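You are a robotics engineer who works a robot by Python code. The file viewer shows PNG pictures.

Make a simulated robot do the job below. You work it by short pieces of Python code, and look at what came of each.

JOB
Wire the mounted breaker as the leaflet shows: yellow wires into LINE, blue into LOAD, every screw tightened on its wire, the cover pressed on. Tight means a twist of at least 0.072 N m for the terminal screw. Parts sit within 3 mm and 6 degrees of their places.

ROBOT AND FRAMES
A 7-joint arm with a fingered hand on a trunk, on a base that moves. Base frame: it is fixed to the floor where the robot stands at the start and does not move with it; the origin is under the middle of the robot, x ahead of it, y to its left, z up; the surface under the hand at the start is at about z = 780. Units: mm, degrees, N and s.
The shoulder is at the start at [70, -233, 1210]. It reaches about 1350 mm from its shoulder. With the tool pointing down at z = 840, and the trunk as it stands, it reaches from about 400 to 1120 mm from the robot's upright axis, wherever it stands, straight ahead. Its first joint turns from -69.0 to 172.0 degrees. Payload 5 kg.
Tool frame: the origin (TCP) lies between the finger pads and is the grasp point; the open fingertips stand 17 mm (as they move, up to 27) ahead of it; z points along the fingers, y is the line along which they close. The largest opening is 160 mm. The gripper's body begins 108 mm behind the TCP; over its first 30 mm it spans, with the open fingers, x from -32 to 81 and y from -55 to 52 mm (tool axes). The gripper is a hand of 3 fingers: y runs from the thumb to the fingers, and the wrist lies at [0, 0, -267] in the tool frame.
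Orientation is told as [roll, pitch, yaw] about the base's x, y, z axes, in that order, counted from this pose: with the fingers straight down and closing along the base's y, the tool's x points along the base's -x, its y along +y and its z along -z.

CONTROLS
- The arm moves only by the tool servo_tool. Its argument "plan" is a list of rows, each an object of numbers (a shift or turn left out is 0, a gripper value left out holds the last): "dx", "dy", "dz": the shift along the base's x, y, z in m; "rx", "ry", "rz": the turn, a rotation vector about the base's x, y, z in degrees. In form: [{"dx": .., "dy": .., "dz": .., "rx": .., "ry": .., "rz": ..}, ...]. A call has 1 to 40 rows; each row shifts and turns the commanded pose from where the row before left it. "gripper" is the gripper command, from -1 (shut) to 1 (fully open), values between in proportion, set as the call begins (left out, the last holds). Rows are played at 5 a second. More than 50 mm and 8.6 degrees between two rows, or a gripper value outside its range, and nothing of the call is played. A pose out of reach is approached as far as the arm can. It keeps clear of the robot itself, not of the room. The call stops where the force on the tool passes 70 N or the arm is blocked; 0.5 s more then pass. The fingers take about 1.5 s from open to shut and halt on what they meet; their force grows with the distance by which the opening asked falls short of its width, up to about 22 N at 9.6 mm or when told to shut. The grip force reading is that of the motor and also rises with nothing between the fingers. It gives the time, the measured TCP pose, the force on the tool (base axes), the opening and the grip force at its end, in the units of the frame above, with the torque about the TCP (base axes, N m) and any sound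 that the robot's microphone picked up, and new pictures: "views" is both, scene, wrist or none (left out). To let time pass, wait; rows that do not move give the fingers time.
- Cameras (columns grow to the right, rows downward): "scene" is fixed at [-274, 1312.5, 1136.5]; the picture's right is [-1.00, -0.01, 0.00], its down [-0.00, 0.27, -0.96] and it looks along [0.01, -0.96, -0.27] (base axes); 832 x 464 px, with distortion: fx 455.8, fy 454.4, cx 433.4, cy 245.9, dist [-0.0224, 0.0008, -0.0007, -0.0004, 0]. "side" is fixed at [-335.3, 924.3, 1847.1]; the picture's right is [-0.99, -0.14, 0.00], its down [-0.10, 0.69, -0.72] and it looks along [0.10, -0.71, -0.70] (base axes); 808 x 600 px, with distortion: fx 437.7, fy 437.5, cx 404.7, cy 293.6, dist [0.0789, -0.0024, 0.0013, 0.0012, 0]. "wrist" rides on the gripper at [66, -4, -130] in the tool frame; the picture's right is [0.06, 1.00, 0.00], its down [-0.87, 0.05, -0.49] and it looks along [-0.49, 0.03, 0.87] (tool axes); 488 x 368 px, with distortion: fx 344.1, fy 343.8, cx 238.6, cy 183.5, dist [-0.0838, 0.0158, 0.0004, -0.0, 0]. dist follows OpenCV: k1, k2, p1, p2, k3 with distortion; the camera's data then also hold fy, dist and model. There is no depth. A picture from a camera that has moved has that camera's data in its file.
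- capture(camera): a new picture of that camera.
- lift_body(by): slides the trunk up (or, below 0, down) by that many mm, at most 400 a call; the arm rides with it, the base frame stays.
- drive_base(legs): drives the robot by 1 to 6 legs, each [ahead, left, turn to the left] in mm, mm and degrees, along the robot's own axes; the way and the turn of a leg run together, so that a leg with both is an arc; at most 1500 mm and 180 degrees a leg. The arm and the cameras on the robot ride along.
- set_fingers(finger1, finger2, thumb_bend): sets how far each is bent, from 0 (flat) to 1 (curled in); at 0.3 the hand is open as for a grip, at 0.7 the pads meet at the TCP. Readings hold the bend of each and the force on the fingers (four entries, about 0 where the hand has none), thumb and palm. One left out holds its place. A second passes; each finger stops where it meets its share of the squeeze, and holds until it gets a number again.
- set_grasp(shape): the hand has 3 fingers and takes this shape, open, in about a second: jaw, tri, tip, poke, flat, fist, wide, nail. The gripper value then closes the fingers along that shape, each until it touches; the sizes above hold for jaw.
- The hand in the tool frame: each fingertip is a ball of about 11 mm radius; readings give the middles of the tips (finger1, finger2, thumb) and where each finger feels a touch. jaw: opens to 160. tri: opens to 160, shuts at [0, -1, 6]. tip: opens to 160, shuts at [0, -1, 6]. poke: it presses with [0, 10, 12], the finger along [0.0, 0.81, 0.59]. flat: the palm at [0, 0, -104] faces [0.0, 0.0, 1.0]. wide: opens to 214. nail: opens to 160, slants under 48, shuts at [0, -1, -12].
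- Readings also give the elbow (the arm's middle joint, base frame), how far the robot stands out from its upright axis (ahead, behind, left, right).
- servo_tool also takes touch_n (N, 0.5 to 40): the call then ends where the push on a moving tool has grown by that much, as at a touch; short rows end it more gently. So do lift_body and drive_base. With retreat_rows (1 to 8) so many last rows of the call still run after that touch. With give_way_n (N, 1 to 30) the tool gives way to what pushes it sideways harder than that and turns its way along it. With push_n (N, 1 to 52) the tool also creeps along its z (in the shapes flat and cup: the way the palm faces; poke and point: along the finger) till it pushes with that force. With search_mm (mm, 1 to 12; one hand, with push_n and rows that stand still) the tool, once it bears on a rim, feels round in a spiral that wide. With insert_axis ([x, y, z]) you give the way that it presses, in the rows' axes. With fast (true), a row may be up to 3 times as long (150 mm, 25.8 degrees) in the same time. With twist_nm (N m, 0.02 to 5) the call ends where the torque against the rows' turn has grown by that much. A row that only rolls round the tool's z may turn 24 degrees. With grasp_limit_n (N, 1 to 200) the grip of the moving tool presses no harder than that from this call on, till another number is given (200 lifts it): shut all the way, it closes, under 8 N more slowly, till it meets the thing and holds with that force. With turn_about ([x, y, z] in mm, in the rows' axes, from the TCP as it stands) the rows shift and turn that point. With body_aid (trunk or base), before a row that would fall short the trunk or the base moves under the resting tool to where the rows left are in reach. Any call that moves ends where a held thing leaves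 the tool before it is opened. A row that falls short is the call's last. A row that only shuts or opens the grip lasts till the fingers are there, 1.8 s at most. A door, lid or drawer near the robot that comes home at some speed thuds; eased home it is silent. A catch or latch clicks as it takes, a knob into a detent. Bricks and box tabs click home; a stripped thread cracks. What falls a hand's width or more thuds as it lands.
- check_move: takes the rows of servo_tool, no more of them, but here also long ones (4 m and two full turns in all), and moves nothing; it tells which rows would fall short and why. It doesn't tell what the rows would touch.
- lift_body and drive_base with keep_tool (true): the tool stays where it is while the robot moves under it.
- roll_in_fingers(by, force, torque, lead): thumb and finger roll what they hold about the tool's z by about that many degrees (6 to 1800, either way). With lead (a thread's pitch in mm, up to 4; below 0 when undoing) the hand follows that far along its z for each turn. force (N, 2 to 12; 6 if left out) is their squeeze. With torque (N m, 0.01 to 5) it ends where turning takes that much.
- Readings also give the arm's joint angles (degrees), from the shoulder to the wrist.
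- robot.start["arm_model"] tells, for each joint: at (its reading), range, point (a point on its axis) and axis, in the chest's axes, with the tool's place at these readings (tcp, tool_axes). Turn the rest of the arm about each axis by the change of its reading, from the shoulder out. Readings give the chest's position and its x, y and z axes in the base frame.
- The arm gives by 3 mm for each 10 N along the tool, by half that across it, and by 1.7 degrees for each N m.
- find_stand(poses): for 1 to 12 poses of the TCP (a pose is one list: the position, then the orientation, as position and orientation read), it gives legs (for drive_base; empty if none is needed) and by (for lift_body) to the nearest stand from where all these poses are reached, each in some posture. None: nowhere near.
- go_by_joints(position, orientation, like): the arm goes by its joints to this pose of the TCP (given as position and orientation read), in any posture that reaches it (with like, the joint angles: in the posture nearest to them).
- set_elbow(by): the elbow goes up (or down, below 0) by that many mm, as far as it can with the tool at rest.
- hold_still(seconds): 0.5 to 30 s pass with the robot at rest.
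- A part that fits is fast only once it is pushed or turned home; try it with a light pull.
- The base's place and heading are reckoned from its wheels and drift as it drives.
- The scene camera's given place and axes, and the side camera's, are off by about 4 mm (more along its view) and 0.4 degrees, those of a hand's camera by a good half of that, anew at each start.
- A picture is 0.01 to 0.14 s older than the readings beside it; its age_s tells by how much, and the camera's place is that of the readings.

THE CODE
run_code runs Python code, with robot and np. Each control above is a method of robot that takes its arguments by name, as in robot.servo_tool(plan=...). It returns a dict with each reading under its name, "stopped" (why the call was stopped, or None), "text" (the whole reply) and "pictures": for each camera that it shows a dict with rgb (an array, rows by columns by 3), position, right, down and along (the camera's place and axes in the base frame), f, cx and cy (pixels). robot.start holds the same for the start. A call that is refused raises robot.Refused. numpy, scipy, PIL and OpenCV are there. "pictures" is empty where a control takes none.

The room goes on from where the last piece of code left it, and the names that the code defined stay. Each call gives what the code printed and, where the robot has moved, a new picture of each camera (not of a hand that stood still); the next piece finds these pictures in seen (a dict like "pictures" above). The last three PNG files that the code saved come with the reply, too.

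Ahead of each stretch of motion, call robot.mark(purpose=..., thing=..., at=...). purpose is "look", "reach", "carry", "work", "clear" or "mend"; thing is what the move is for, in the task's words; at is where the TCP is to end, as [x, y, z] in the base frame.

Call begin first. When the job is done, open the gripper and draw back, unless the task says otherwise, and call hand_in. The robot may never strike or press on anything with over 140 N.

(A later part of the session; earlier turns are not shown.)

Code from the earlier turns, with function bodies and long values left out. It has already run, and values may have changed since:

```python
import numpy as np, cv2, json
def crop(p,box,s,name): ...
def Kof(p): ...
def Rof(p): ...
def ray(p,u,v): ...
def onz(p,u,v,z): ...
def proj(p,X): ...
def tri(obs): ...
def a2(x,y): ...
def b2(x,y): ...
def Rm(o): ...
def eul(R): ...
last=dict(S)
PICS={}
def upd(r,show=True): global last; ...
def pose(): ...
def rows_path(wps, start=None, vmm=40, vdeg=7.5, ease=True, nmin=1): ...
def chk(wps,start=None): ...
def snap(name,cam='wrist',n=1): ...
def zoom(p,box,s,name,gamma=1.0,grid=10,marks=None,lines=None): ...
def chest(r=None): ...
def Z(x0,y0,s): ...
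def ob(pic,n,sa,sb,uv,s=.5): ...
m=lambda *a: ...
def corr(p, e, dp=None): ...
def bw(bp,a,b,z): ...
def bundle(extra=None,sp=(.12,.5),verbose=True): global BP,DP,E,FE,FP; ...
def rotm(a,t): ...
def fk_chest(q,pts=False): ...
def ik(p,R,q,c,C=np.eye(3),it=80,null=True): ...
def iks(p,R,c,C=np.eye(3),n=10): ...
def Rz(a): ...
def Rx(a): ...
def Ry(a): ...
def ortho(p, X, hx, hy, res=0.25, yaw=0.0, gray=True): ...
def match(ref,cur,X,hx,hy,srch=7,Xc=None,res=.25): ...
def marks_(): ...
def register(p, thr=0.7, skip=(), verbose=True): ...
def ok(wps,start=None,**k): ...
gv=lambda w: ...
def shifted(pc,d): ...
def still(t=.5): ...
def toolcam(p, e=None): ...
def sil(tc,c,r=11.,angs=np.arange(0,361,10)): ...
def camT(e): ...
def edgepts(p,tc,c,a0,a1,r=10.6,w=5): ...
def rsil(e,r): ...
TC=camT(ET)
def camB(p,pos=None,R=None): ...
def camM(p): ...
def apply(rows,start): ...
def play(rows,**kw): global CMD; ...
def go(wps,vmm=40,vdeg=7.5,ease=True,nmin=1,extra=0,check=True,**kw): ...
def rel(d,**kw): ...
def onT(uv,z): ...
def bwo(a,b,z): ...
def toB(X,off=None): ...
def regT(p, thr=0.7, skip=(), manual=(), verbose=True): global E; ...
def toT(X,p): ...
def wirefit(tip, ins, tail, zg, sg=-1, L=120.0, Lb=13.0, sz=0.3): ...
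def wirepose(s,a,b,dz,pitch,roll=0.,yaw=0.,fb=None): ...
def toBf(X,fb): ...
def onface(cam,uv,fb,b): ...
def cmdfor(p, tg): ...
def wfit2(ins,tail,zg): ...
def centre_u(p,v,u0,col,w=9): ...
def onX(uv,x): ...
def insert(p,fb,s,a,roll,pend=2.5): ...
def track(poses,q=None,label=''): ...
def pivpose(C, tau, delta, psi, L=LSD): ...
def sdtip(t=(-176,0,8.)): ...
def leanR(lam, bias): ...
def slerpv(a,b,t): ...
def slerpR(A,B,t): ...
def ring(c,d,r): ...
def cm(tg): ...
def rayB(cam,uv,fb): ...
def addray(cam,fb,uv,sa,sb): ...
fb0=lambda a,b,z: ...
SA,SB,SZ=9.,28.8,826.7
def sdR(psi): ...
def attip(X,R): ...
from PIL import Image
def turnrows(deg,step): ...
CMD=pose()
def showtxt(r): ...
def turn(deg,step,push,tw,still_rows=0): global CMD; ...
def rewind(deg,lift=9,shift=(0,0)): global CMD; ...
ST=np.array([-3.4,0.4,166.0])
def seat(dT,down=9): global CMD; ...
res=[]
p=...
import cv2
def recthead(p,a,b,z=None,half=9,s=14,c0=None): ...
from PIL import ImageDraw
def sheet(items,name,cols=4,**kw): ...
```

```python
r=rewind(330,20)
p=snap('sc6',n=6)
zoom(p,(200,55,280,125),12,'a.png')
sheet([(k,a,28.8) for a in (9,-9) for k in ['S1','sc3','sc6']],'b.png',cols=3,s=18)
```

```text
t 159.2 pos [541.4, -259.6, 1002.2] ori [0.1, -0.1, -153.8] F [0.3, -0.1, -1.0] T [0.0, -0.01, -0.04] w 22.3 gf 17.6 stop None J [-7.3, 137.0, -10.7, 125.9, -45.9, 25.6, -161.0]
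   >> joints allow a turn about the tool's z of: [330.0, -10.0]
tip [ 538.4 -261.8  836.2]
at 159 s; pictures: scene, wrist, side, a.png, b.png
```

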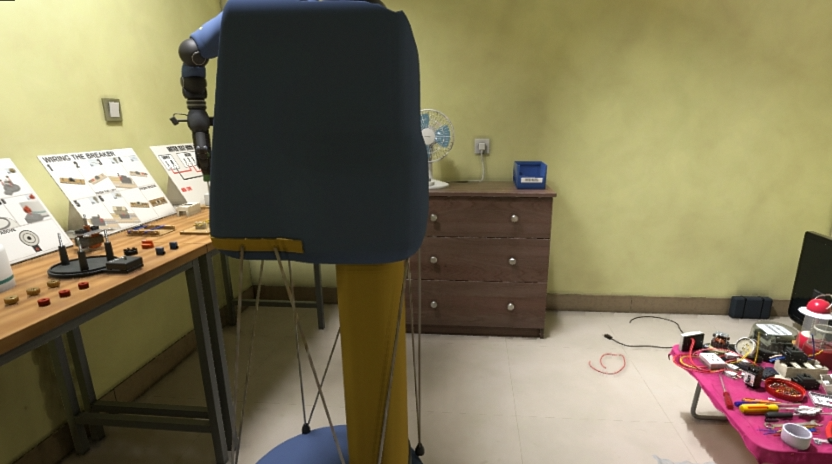

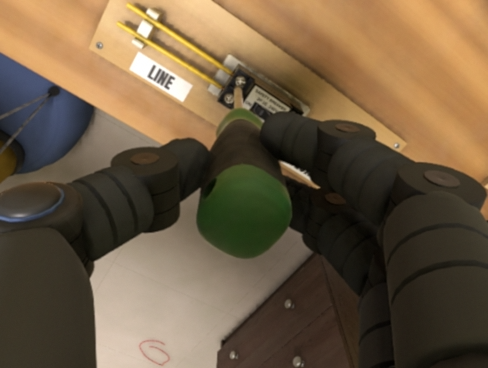

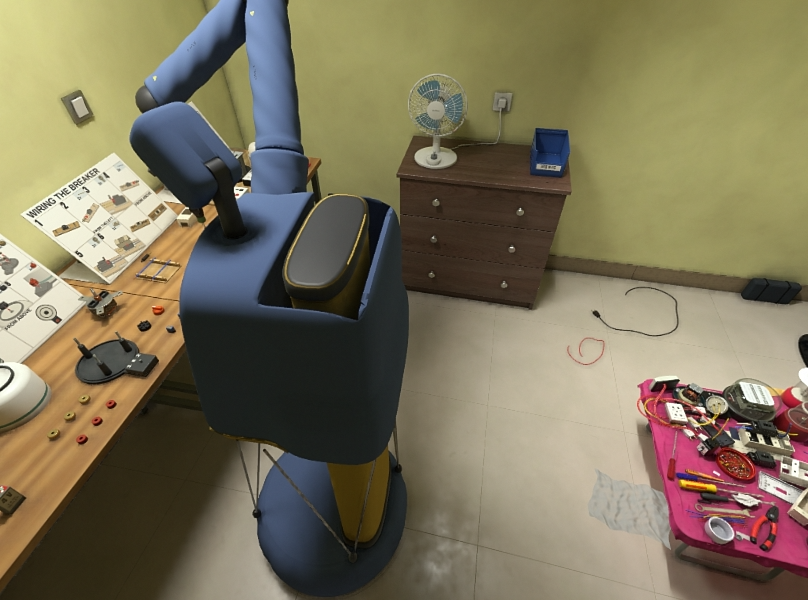

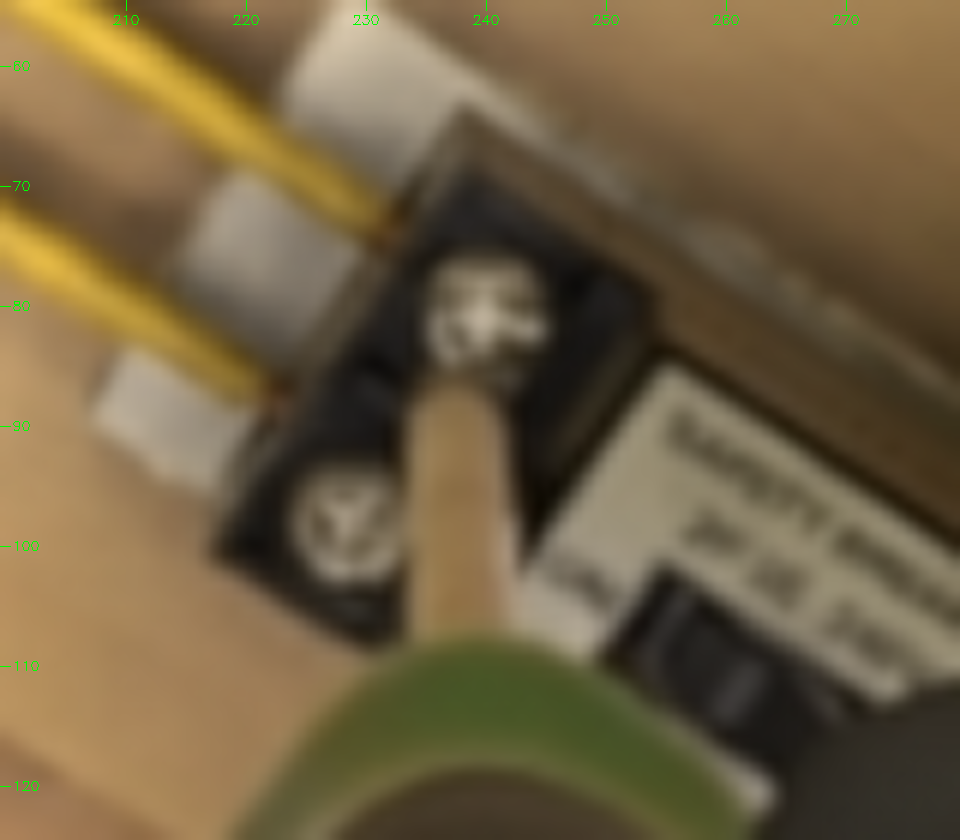

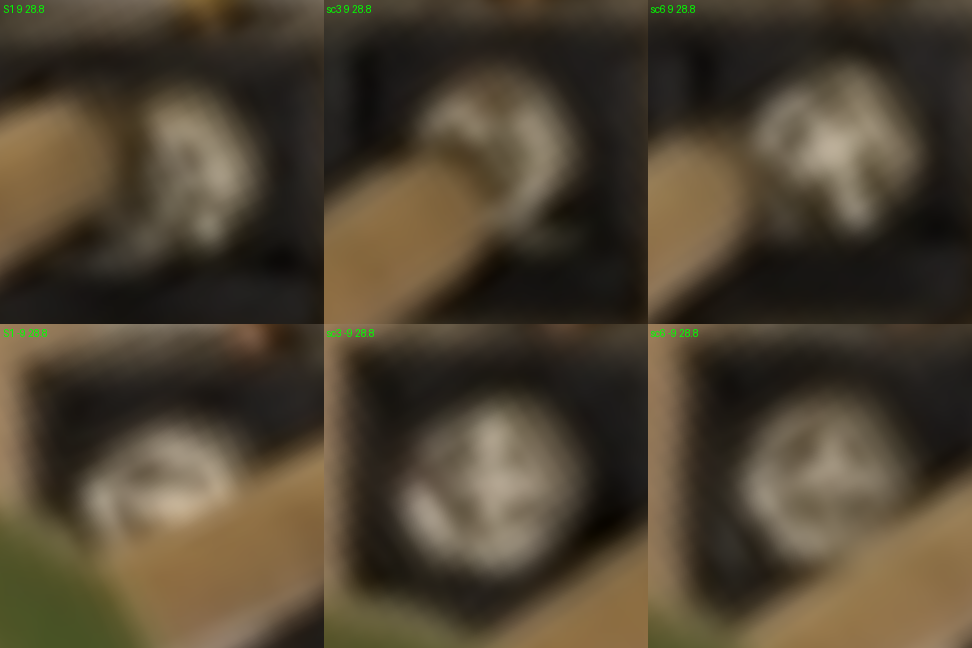

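```python
ST=np.array([-3.0,-0.6,166.0])
s=onT((239.8,81.0),178.0); print(s)
dT=s[:2]-ST[:2]; print(dT)
r=seat(dT,18)
p=snap('sc7',n=2)
zoom(p,(200,55,280,125),12,'b.png')
r=turn(330,10,7,0.06)
p=snap('sc8',n=2)
zoom(p,(200,55,280,125),12,'a.png')
```

```text
[ -2.92   1.29 178.  ]
[0.08 1.89]
t 160.8 pos [543.0, -262.5, 987.9] ori [0.1, 0.0, -153.6] F [0.8, 0.1, 0.5] T [0.0, 0.01, 0.0] w 22.3 gf 18.6 stop stopped in row 4: the force on the tool changed by as much as was asked; the commanded pose now lies on the row's line, as far along as the tool got J [-8.2, 133.4, -9.0, 125.6, -49.0, 23.6, -162.0]
   >> joints allow a turn about the tool's z of: [330.0, -10.0]
   >> stopped in row 4: the force on the tool changed by as much as was asked; the commanded pose now lies on the row's line, as far along as the tool got
tip [ 540.2 -263.6  821.9]
t 167.9 pos [541.5, -260.5, 984.3] ori [0.1, -0.2, -123.6] F [-0.3, 0.4, 6.6] T [-0.05, -0.02, -0.02] w 22.4 gf 18.2 stop None J [-8.8, 114.9, 7.6, 124.6, -74.2, 18.5, 164.7]
   >> joints allow a turn about the tool's z of: [0.0, -340.0]
tip [ 539.3 -263.3  818.3]
at 168 s; pictures: scene, wrist, side, b.png, a.png
```

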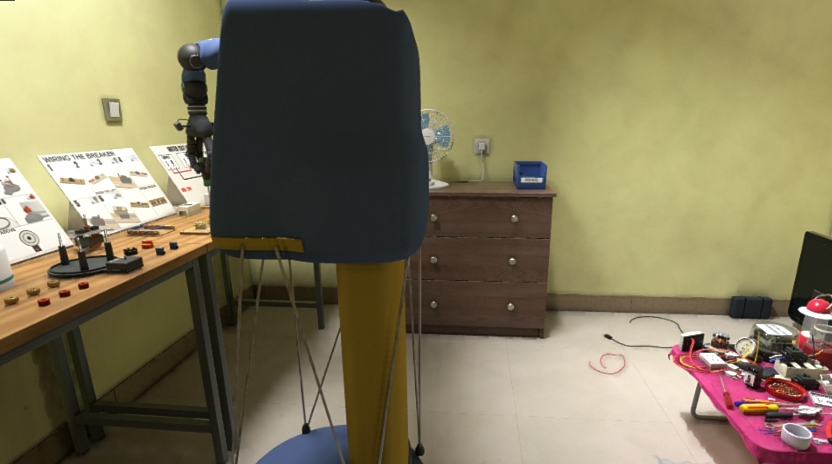

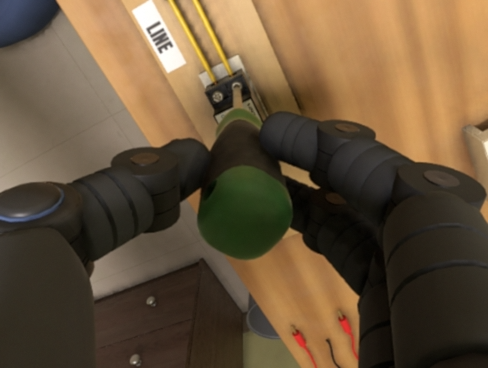

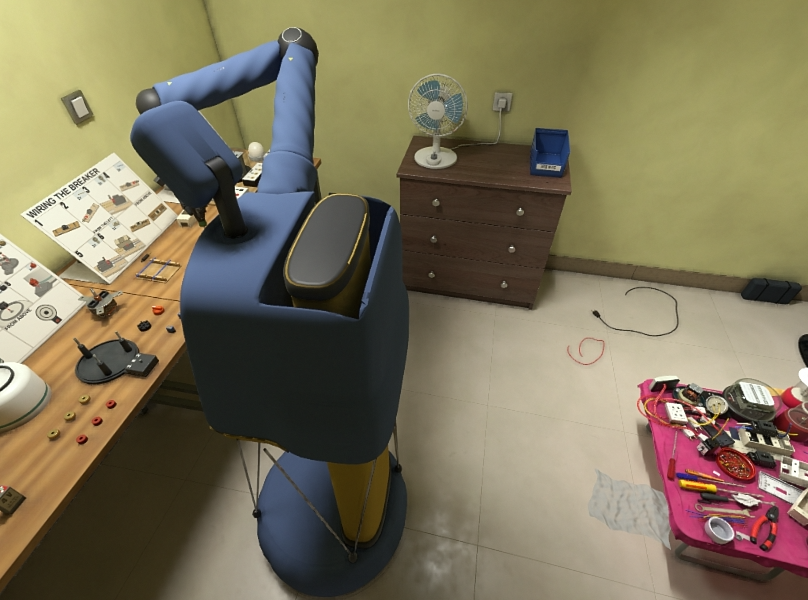

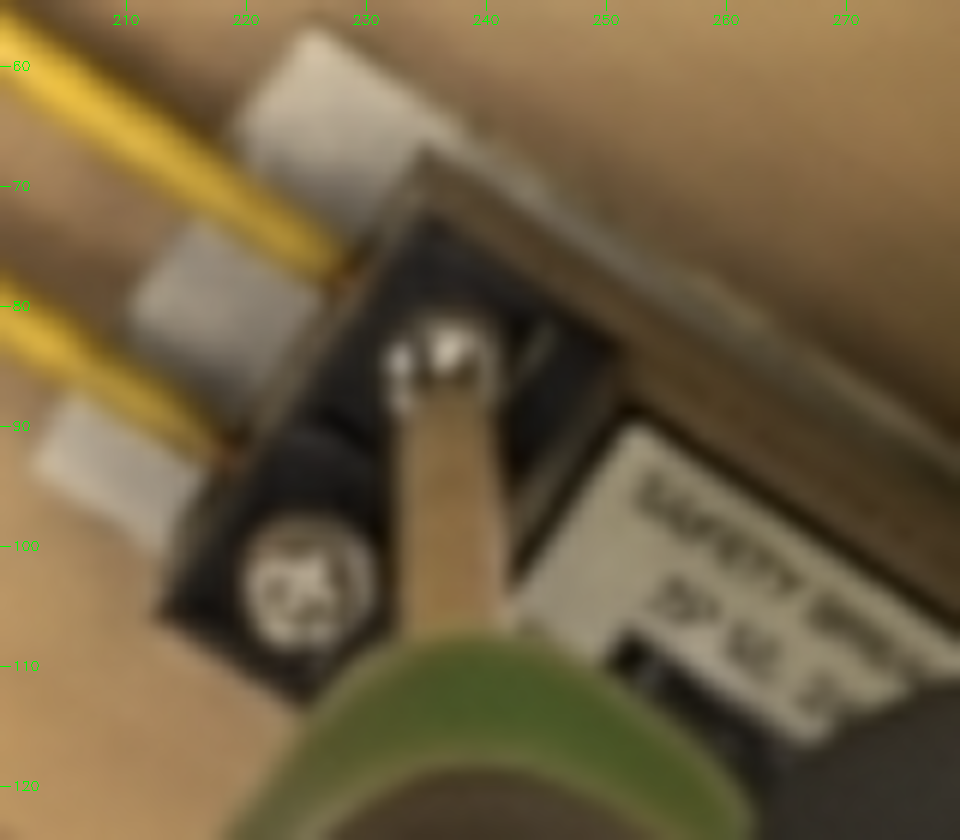

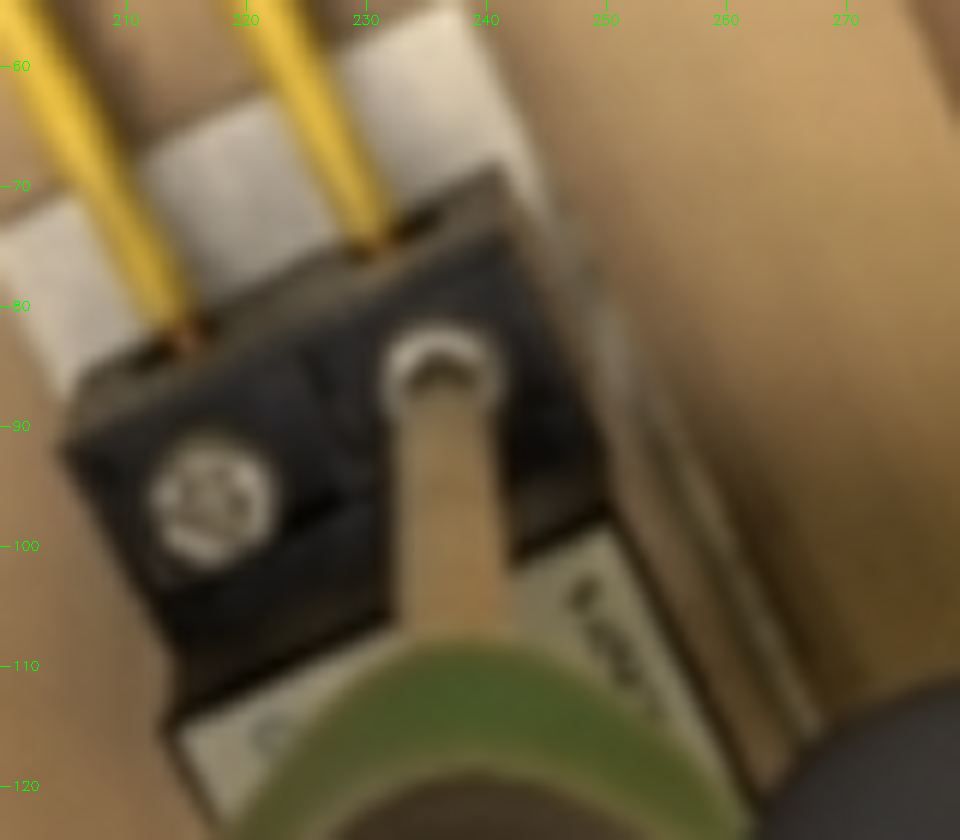

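```python
def collar(p):
    im=p['rgb'].astype(float)
    g=im[...,1]-im[...,0]
    S=8
    sub=cv2.resize(g[98:122,220:262],None,fx=S,fy=S,interpolation=cv2.INTER_CUBIC)
    m=(sub>5).astype(np.uint8)
    n,lab,st,_=cv2.connectedComponentsWithStats(m)
    m=lab==(1+np.argmax(st[1:,4]))
    us=[];vs=[]
    for j in range(m.shape[1]):
        w=np.nonzero(m[:,j])[0]
        if len(w)>S*3: us.append(220+(j+0.5)/S-0.5); vs.append(98+(w[0])/S-0.5)
    us=np.array(us);vs=np.array(vs)
    u0=us[np.argmin(vs)]
    for it in range(3):
        k=abs(us-u0)<13
        c=np.polyfit(us[k],vs[k],2); u0=-c[1]/2/c[0]
    return np.array([u0,np.polyval(c,u0)])
for k in ['S1','S2','sc1','sc2','sc3','sc4','sc5','sc6','sc7','sc8']:
    print(k,np.round(collar(PICS[k]),2))
def findscrew(p,uv0,tipuv,rad=5.0,win=6):
    im=p['rgb'].astype(float).mean(2); S=4
    x0,y0=int(uv0[0])-20,int(uv0[1])-20
    sub=cv2.resize(im[y0:y0+41,x0:x0+41],None,fx=S,fy=S,interpolation=cv2.INTER_CUBIC)
    U,V=np.meshgrid(x0+(np.arange(41*S)+0.5)/S-0.5,y0+(np.arange(41*S)+0.5)/S-0.5)
    okm=~((abs(U-tipuv[0])<5.5)&(V>tipuv[1]-1.5))
    sub=np.clip(sub,30,110)
    best=(-1e9,)
    for du in np.arange(-win,win+.01,0.25):
        for dv in np.arange(-win,win+.01,0.25):
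            rr=np.hypot(U-uv0[0]-du,V-uv0[1]-dv)
            a=okm&(rr<rad)&(rr>rad-1.5); b=okm&(rr>rad)&(rr<rad+1.5)
            if a.sum()<200: continue
            sc=sub[a].mean()-sub[b].mean()
            if sc>best[0]: best=(sc,uv0[0]+du,uv0[1]+dv)
    return np.array(best[1:]),best[0]
for k,t in [('S1',(239.4,85)),('sc3',(238.6,85)),('sc6',(237.3,85.5))]:
    print(k,findscrew(PICS[k],(239,82),t))
r=rewind(330,15)
p=snap('sc9',n=3)
print(collar(p),findscrew(p,(237,82),(236.3,85.5)))
zoom(p,(200,55,280,125),12,'a.png')
```

```text
S1 [242.65 108.1 ]
S2 [242.1  108.73]
sc1 [241.26 108.65]
sc2 [240.75 109.29]
sc3 [241.43 108.89]
sc4 [241.53 109.19]
sc5 [239.85 109.96]
sc6 [240.54 109.4 ]
sc7 [240.84 109.25]
sc8 [239.76 109.87]
S1 (array([243.  ,  82.25]), np.float64(40.42577848351397))
sc3 (array([237.5,  84. ]), np.float64(44.057436401274))
sc6 (array([239.75,  81.  ]), np.float64(42.89107892445585))
t 172.1 pos [542.2, -262.5, 997.4] ori [0.3, 0.0, -153.9] F [1.1, -0.4, -1.0] T [0.0, 0.02, 0.01] w 22.3 gf 18.1 stop None J [-7.7, 135.6, -10.1, 125.6, -47.1, 24.8, -161.4]
   >> joints allow a turn about the tool's z of: [330.0, -10.0]
tip [ 539.6 -264.1  831.4]
[239.83 109.47] (array([236.5 ,  83.25]), np.float64(50.865814225792434))
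at 172 s; pictures: scene, wrist, side, a.png
```

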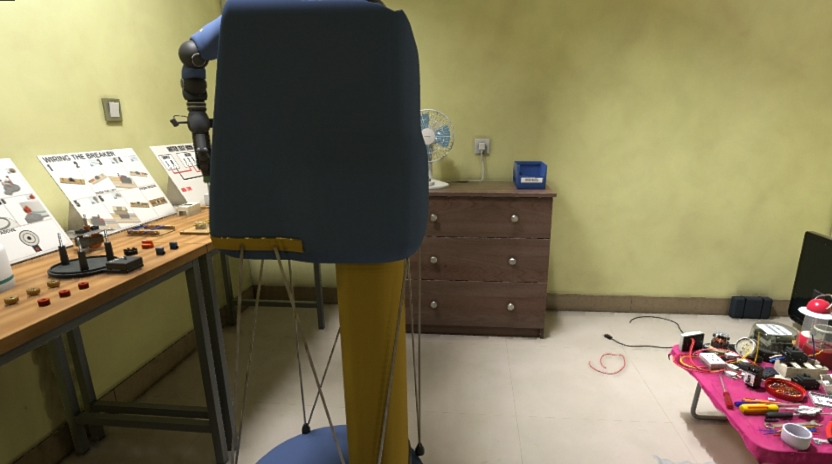

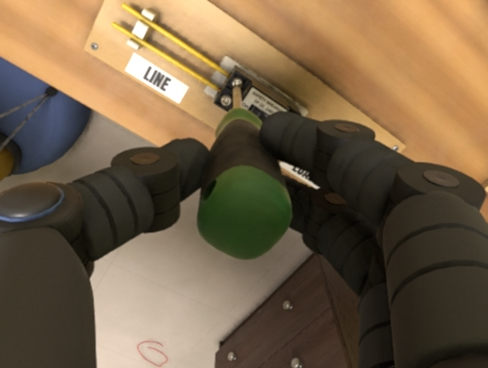

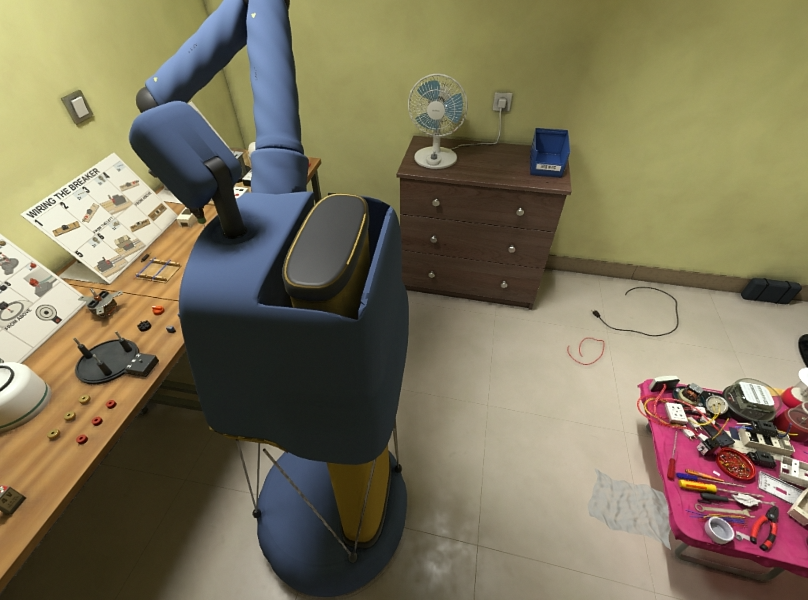

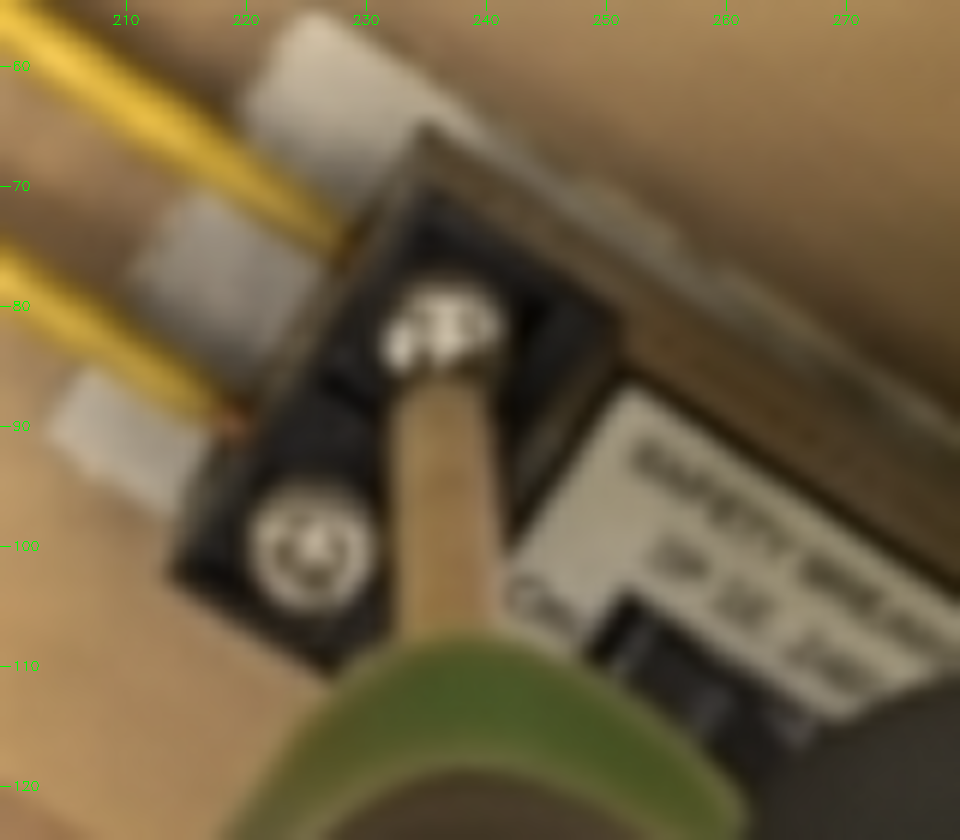

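```python
def tipfrom(p):
    c=collar(p)
    u=239.4+1.32*(c[0]-242.1); v=85.2+0.6*(c[1]-108.7)
    t=onT((u,v),164.0)
    return np.array([t[0],t[1],166.0]),(u,v)
def aim(p,zs):
    global ST
    ST,tuv=tipfrom(p)
    h=p['tcp'][2]-zs   # tool z of the head top
    X=np.array([ST[0],ST[1],h])
    d=X-np.array(TC['position']); 
    uv0=np.array(proj(TC,X)).ravel()
    uv,sc=findscrew(p,uv0,tuv)
    s=onT(uv,h)
    print('ST',np.round(ST,2),'screw px',uv,round(sc),'dT',np.round(s[:2]-ST[:2],2))
    return s[:2]-ST[:2]
dT=aim(p,822.5)
r=seat(dT,15)
r=turn(330,10,7,0.06)
p=snap('sc10',n=2)
zoom(p,(200,55,280,125),12,'a.png')
```

```text
ST [ -3.84  -1.58 166.  ] screw px [236.48  83.17] 50 dT [-0.44  0.03]
t 173.6 pos [541.8, -262.8, 986.9] ori [0.1, 0.0, -153.6] F [0.7, 1.1, 0.0] T [0.01, 0.02, 0.01] w 22.3 gf 17.7 stop stopped in row 4: the force on the tool changed by as much as was asked; the commanded pose now lies on the row's line, as far along as the tool got J [-8.7, 135.0, -10.1, 125.6, -46.8, 23.8, -161.6]
   >> joints allow a turn about the tool's z of: [330.0, -10.0]
   >> stopped in row 4: the force on the tool changed by as much as was asked; the commanded pose now lies on the row's line, as far along as the tool got
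tip [ 537.8 -263.4  820.9]
t 181.0 pos [541.5, -260.9, 985.6] ori [0.3, -0.1, -123.1] F [0.2, -0.3, 0.4] T [0.01, 0.09, 0.05] w 22.4 gf 17.6 stop stopped in row 33: the torque grew by the amount asked; the commanded pose is now the measured one J [-8.1, 115.4, 6.7, 124.9, -73.3, 18.5, 164.4]
   >> joints allow a turn about the tool's z of: [0.0, -340.0]
   >> stopped in row 33: the torque grew by the amount asked; the commanded pose is now the measured one
tip [ 538.6 -264.   819.6]
at 181 s; pictures: scene, wrist, side, a.png
```

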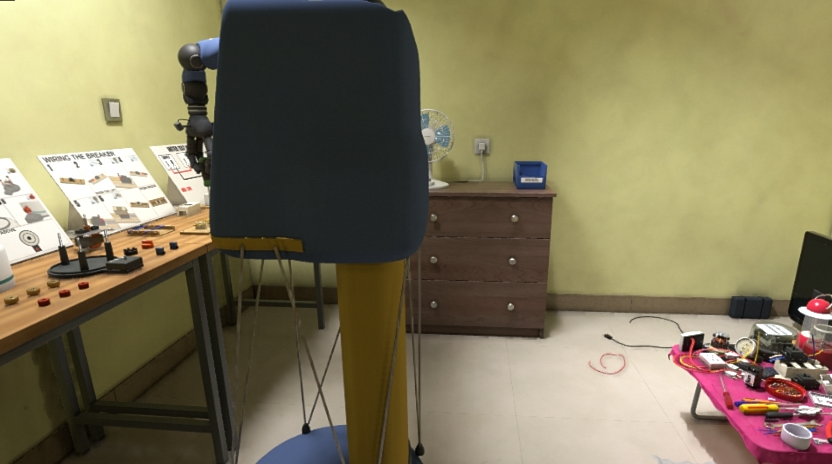

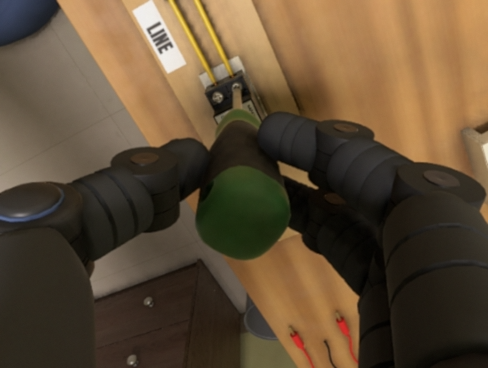

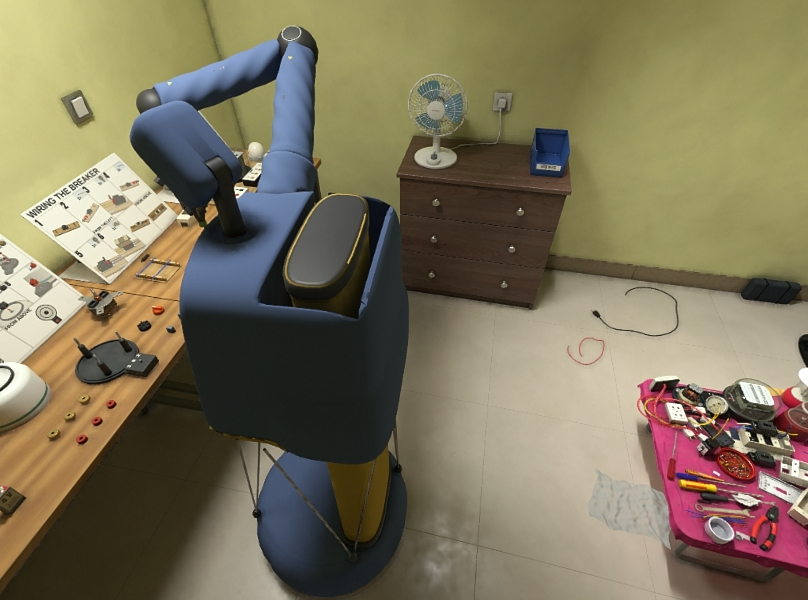

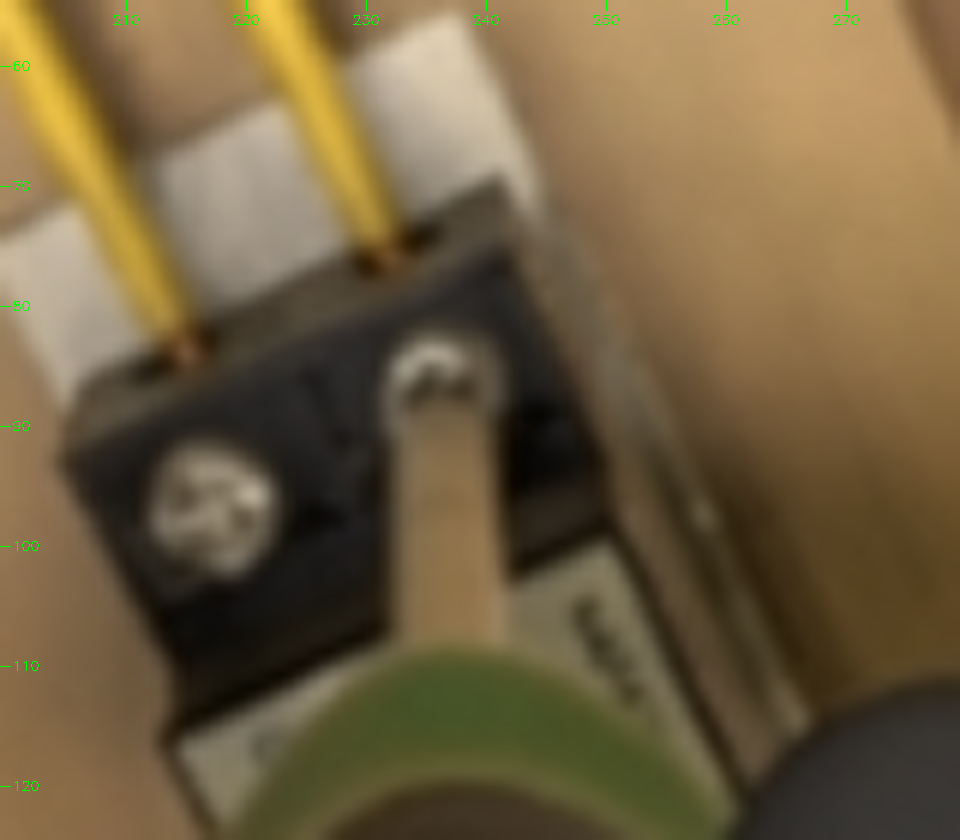

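```python
def tq(n=12):
    T=[];Fo=[];c=[]
    for i in range(n):
        r=robot.capture(camera='wrist')
        if 'torque' not in r: print(r.keys()); return
        T.append(r['torque']);Fo.append(r['force']);c.append(r['clock'])
    T=np.array(T);Fo=np.array(Fo)
    print('T',np.round(T.mean(0),3),'sd',np.round(T.std(0),3),'F',np.round(Fo.mean(0),2),'clock',c[0],c[-1])
    return T.mean(0),Fo.mean(0)
tq()
print(last['text'])
```

```text
dict_keys(['stopped', 'text', 'taken', 'pictures'])
clock: 181.0
position: [541.5, -260.9, 985.6]
orientation: [0.3, -0.1, -123.1]
force: [0.2, -0.3, 0.4]
torque: [0.01, 0.09, 0.05]
grip_width: 22.4
gripper_force: 17.6
shape: jaw
bend: [0.67, 0.65, 0.64]
finger forces: [9.6, 12.2, 0.0, 0.0, 14.4, 0.0]
fingertips: [[14.6, 17.8, 5.1], [-13.9, 20.4, 5.7], [0.0, -23.0, 4.3]]
touch: [[8.1, 14.1, 4.3], [-10.2, 13.0, 5.9], [-3.2, -14.1, 5.2]]
joint angles: [-8.1, 115.4, 6.7, 124.9, -73.3, 18.5, 164.4]
elbow: [162.7, -436.8, 1449.9]
joints allow a turn about the tool's z of: [0.0, -340.0]
trunk travel left (down, up): [-602.0, 338.0]
robot x, y, heading: [18.7, 296.5, 0.2]
stands out: [595.0, 280.0, 280.0, 848.0]
chest position: [21.2, 291.6, 1211.3]
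chest axes: [[1.0, 0.0023, -0.0024], [-0.0023, 1.0, 0.0058], [0.0024, -0.0058, 1.0]]
stopped in row 33: the torque grew by the amount asked; the commanded pose is now the measured one
at 181 s; pictures: none, as the robot has not moved
```

```python
r=rewind(270,11)
p=snap('sc11',n=3)
dT=aim(p,821.5)
zoom(p,(200,55,280,125),12,'a.png')
```

```text
t 184.6 pos [540.9, -265.9, 994.9] ori [0.2, 0.2, 146.7] F [0.4, -0.6, -0.8] T [0.02, 0.02, 0.01] w 21.9 gf 18.1 stop None J [-6.8, 131.7, -7.9, 125.2, -52.3, 23.9, -103.4]
   >> joints allow a turn about the tool's z of: [280.0, -70.0]
tip [ 538.7 -263.3  828.9]
ST [ -3.45  -1.4  166.  ] screw px [234.96  83.14] 41 dT [-0.53 -1.5 ]
at 185 s; pictures: scene, wrist, side, a.png
```

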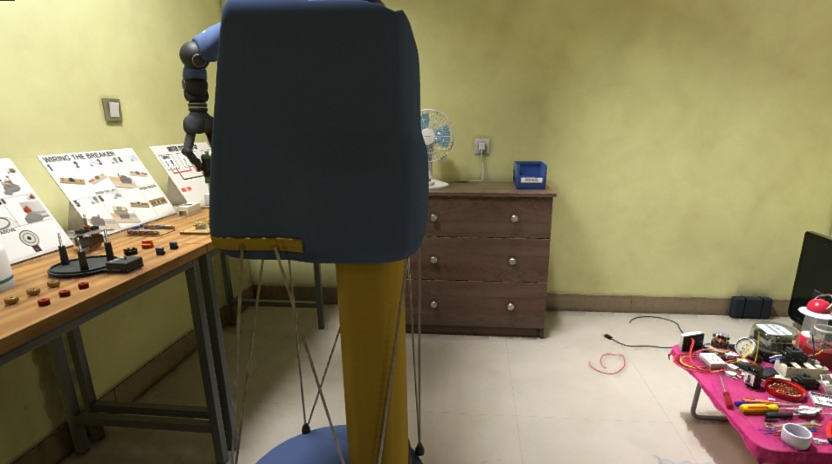

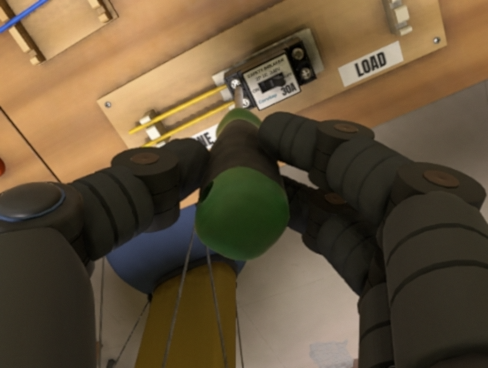

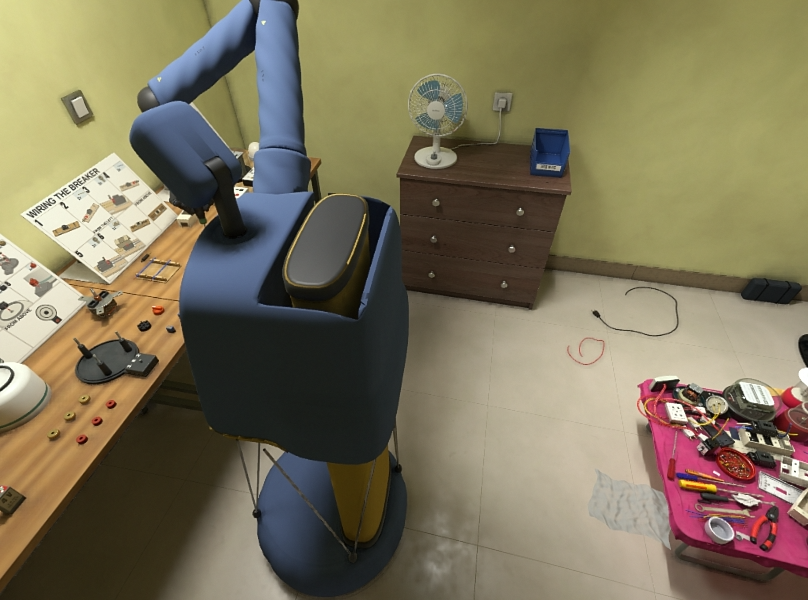

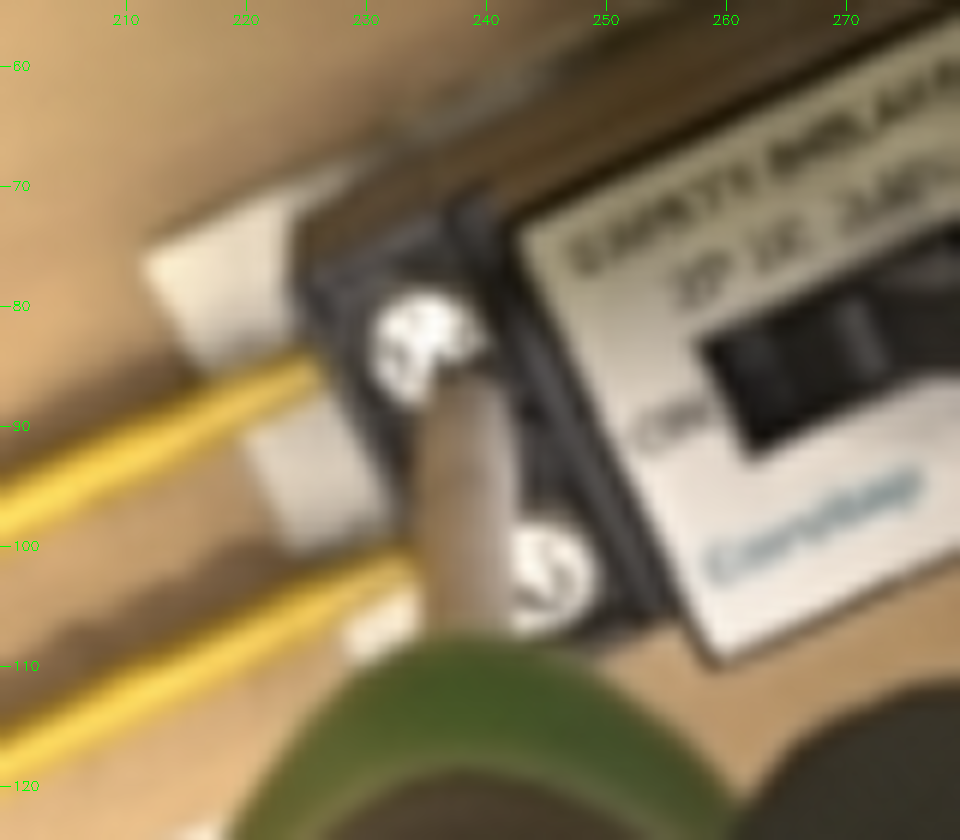

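```python
t=onT((238.2,85.7),164.0); ST=np.array([t[0],t[1],166.0])
s=onT((235.0,83.3),173.4); dT=s[:2]-ST[:2]; print(ST,dT)
r=seat(dT,13)
p=snap('sc12',n=2)
zoom(p,(200,55,280,125),12,'b.png')
r=turn(120,3,9,0.10)
print(r['text'])
p=snap('sc13',n=2)
zoom(p,(200,55,280,125),12,'a.png')
```

```text
[ -3.78  -0.06 166.  ] [-0.34 -2.79]
t 186.1 pos [542.0, -264.4, 985.7] ori [0.2, 0.2, 146.4] F [0.0, 0.0, 0.6] T [-0.02, 0.03, 0.06] w 22.2 gf 18.2 stop stopped in row 4: the force on the tool changed by as much as was asked; the commanded pose now lies on the row's line, as far along as the tool got J [-7.9, 131.3, -7.6, 125.4, -52.0, 22.9, -102.7]
   >> joints allow a turn about the tool's z of: [280.0, -70.0]
   >> stopped in row 4: the force on the tool changed by as much as was asked; the commanded pose now lies on the row's line, as far along as the tool got
tip [ 539.  -263.1  819.7]
t 193.8 pos [537.1, -264.1, 984.3] ori [0.2, 0.3, 48.5] F [-0.7, 0.5, 1.7] T [0.03, 0.05, 0.02] w 22.5 gf 18.0 stop stopped in row 34: the torque grew by the amount asked; the commanded pose is now the measured one J [-6.9, 124.4, -2.6, 125.2, -61.5, 21.5, -6.4]
   >> joints allow a turn about the tool's z of: [180.0, -170.0]
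   >> stopped in row 34: the torque grew by the amount asked; the commanded pose is now the measured one
tip [ 538.6 -261.6  818.3]
clock: 193.8
position: [537.1, -264.1, 984.3]
orientation: [0.2, 0.3, 48.5]
force: [-0.7, 0.5, 1.7]
torque: [0.03, 0.05, 0.02]
grip_width: 22.5
gripper_force: 18.0
shape: jaw
bend: [0.66, 0.65, 0.64]
finger forces: [9.8, 13.6, 0.1, 0.0, 15.0, 0.0]
fingertips: [[14.6, 17.8, 5.1], [-14.9, 20.9, 6.4], [-0.4, -22.1, 4.3]]
touch: [[8.2, 13.7, 4.7], [-9.2, 15.3, 6.2], [-3.0, -12.6, 3.4]]
joint angles: [-6.9, 124.4, -2.6, 125.2, -61.5, 21.5, -6.4]
elbow: [164.0, -396.1, 1522.3]
joints allow a turn about the tool's z of: [180.0, -170.0]
trunk travel left (down, up): [-602.0, 338.0]
robot x, y, heading: [18.7, 296.5, 0.2]
stands out: [586.0, 280.0, 280.0, 807.0]
chest position: [21.0, 291.7, 1210.9]
chest axes: [[1.0, 0.0024, -0.0022], [-0.0024, 1.0, 0.0057], [0.0022, -0.0057, 1.0]]
stopped in row 34: the torque grew by the amount asked; the commanded pose is now the measured one
at 194 s; pictures: scene, wrist, side, b.png, a.png
```

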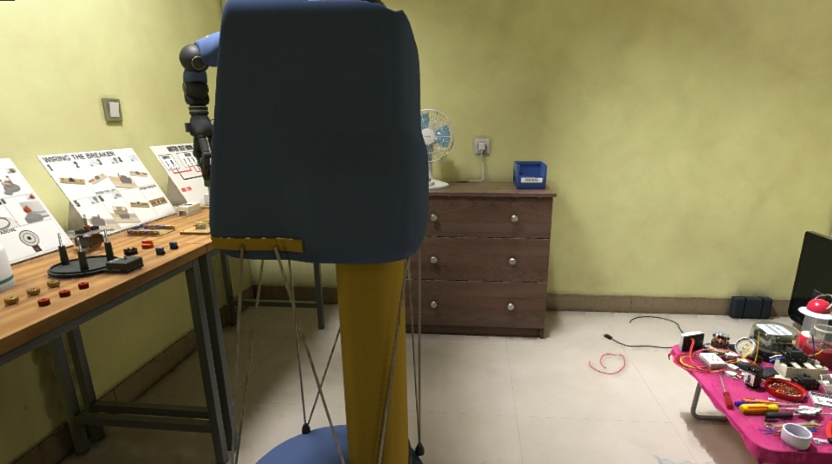

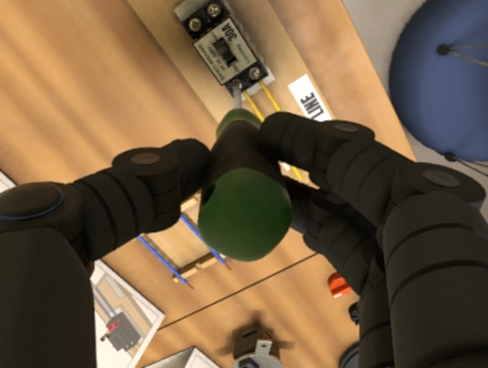

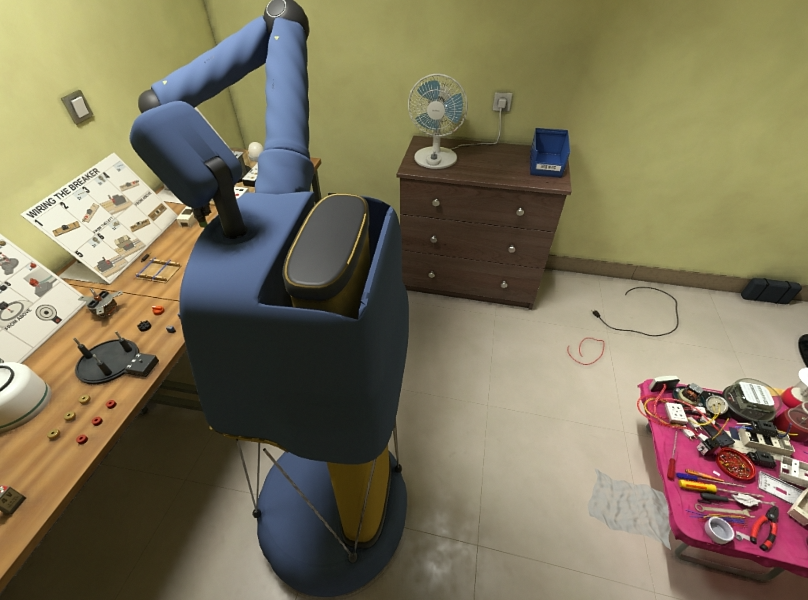

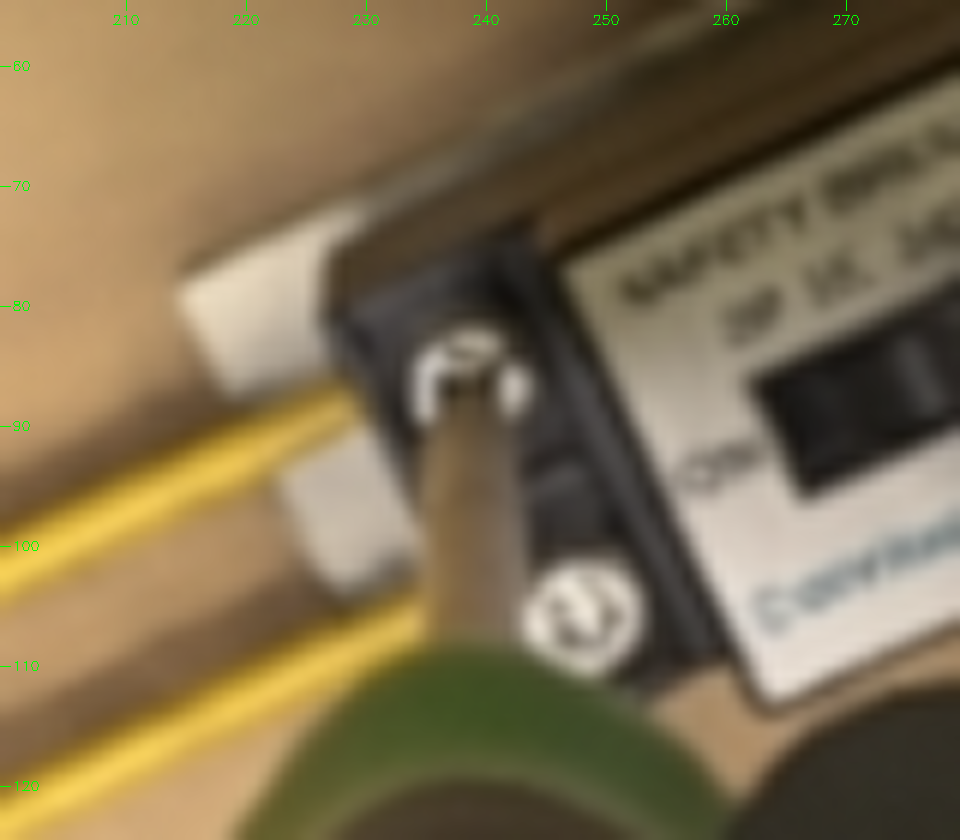

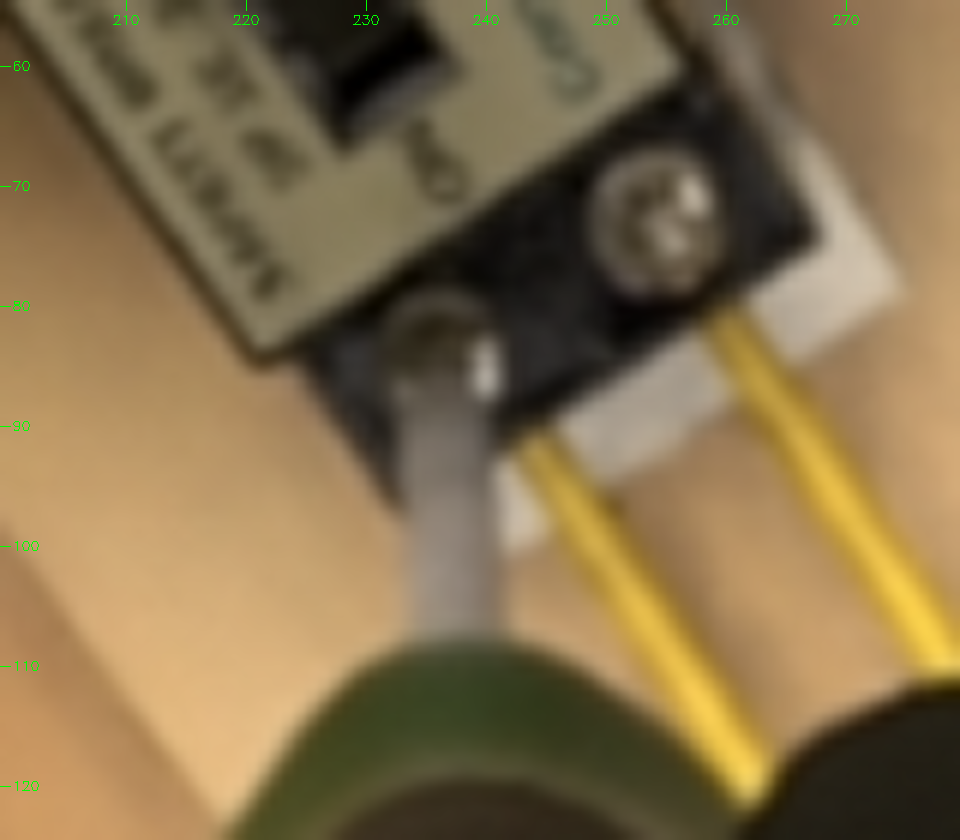

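```python
for i in range(2):
    r=robot.hold_still(seconds=1.0); upd(r); showtxt(r); print(r['finger forces'],r['touch'])
print(r.keys())
```

```text
t 194.8 pos [537.1, -263.8, 984.3] ori [0.2, 0.3, 48.4] F [0.1, 0.1, 2.1] T [0.02, 0.06, 0.01] w 22.5 gf 18.1 stop None J [-6.9, 124.4, -2.5, 125.2, -61.5, 21.5, -6.3]
   >> mean force: [-0.54, 0.17, 1.06]
[9.8, 13.5, 0.1, 0.1, 15.0, 0.0] [[8.4, 13.2, 5.5], [-9.9, 14.7, 5.6], [-3.1, -13.2, 4.4]]
t 195.8 pos [537.0, -263.8, 984.3] ori [0.2, 0.3, 48.4] F [-0.5, 0.1, 1.1] T [0.02, 0.05, 0.03] w 22.5 gf 18.4 stop None J [-6.9, 124.4, -2.5, 125.2, -61.5, 21.5, -6.3]
   >> mean force: [-0.09, 0.41, 1.48]
[9.8, 13.6, 0.0, 0.2, 15.2, 0.0] [[8.1, 14.4, 4.8], [-9.9, 15.1, 6.1], [-3.0, -12.9, 3.9]]
dict_keys(['stopped', 'text', 'clock', 'position', 'orientation', 'force', 'mean force', 'torque', 'grip_width', 'gripper_force', 'shape', 'bend', 'finger forces', 'fingertips', 'touch', 'joint angles', 'elbow', 'trunk travel left (down, up)', 'robot x, y, heading', 'stands out', 'chest position', 'chest axes', 'pictures'])
at 196 s; pictures: scene, wrist, side
```

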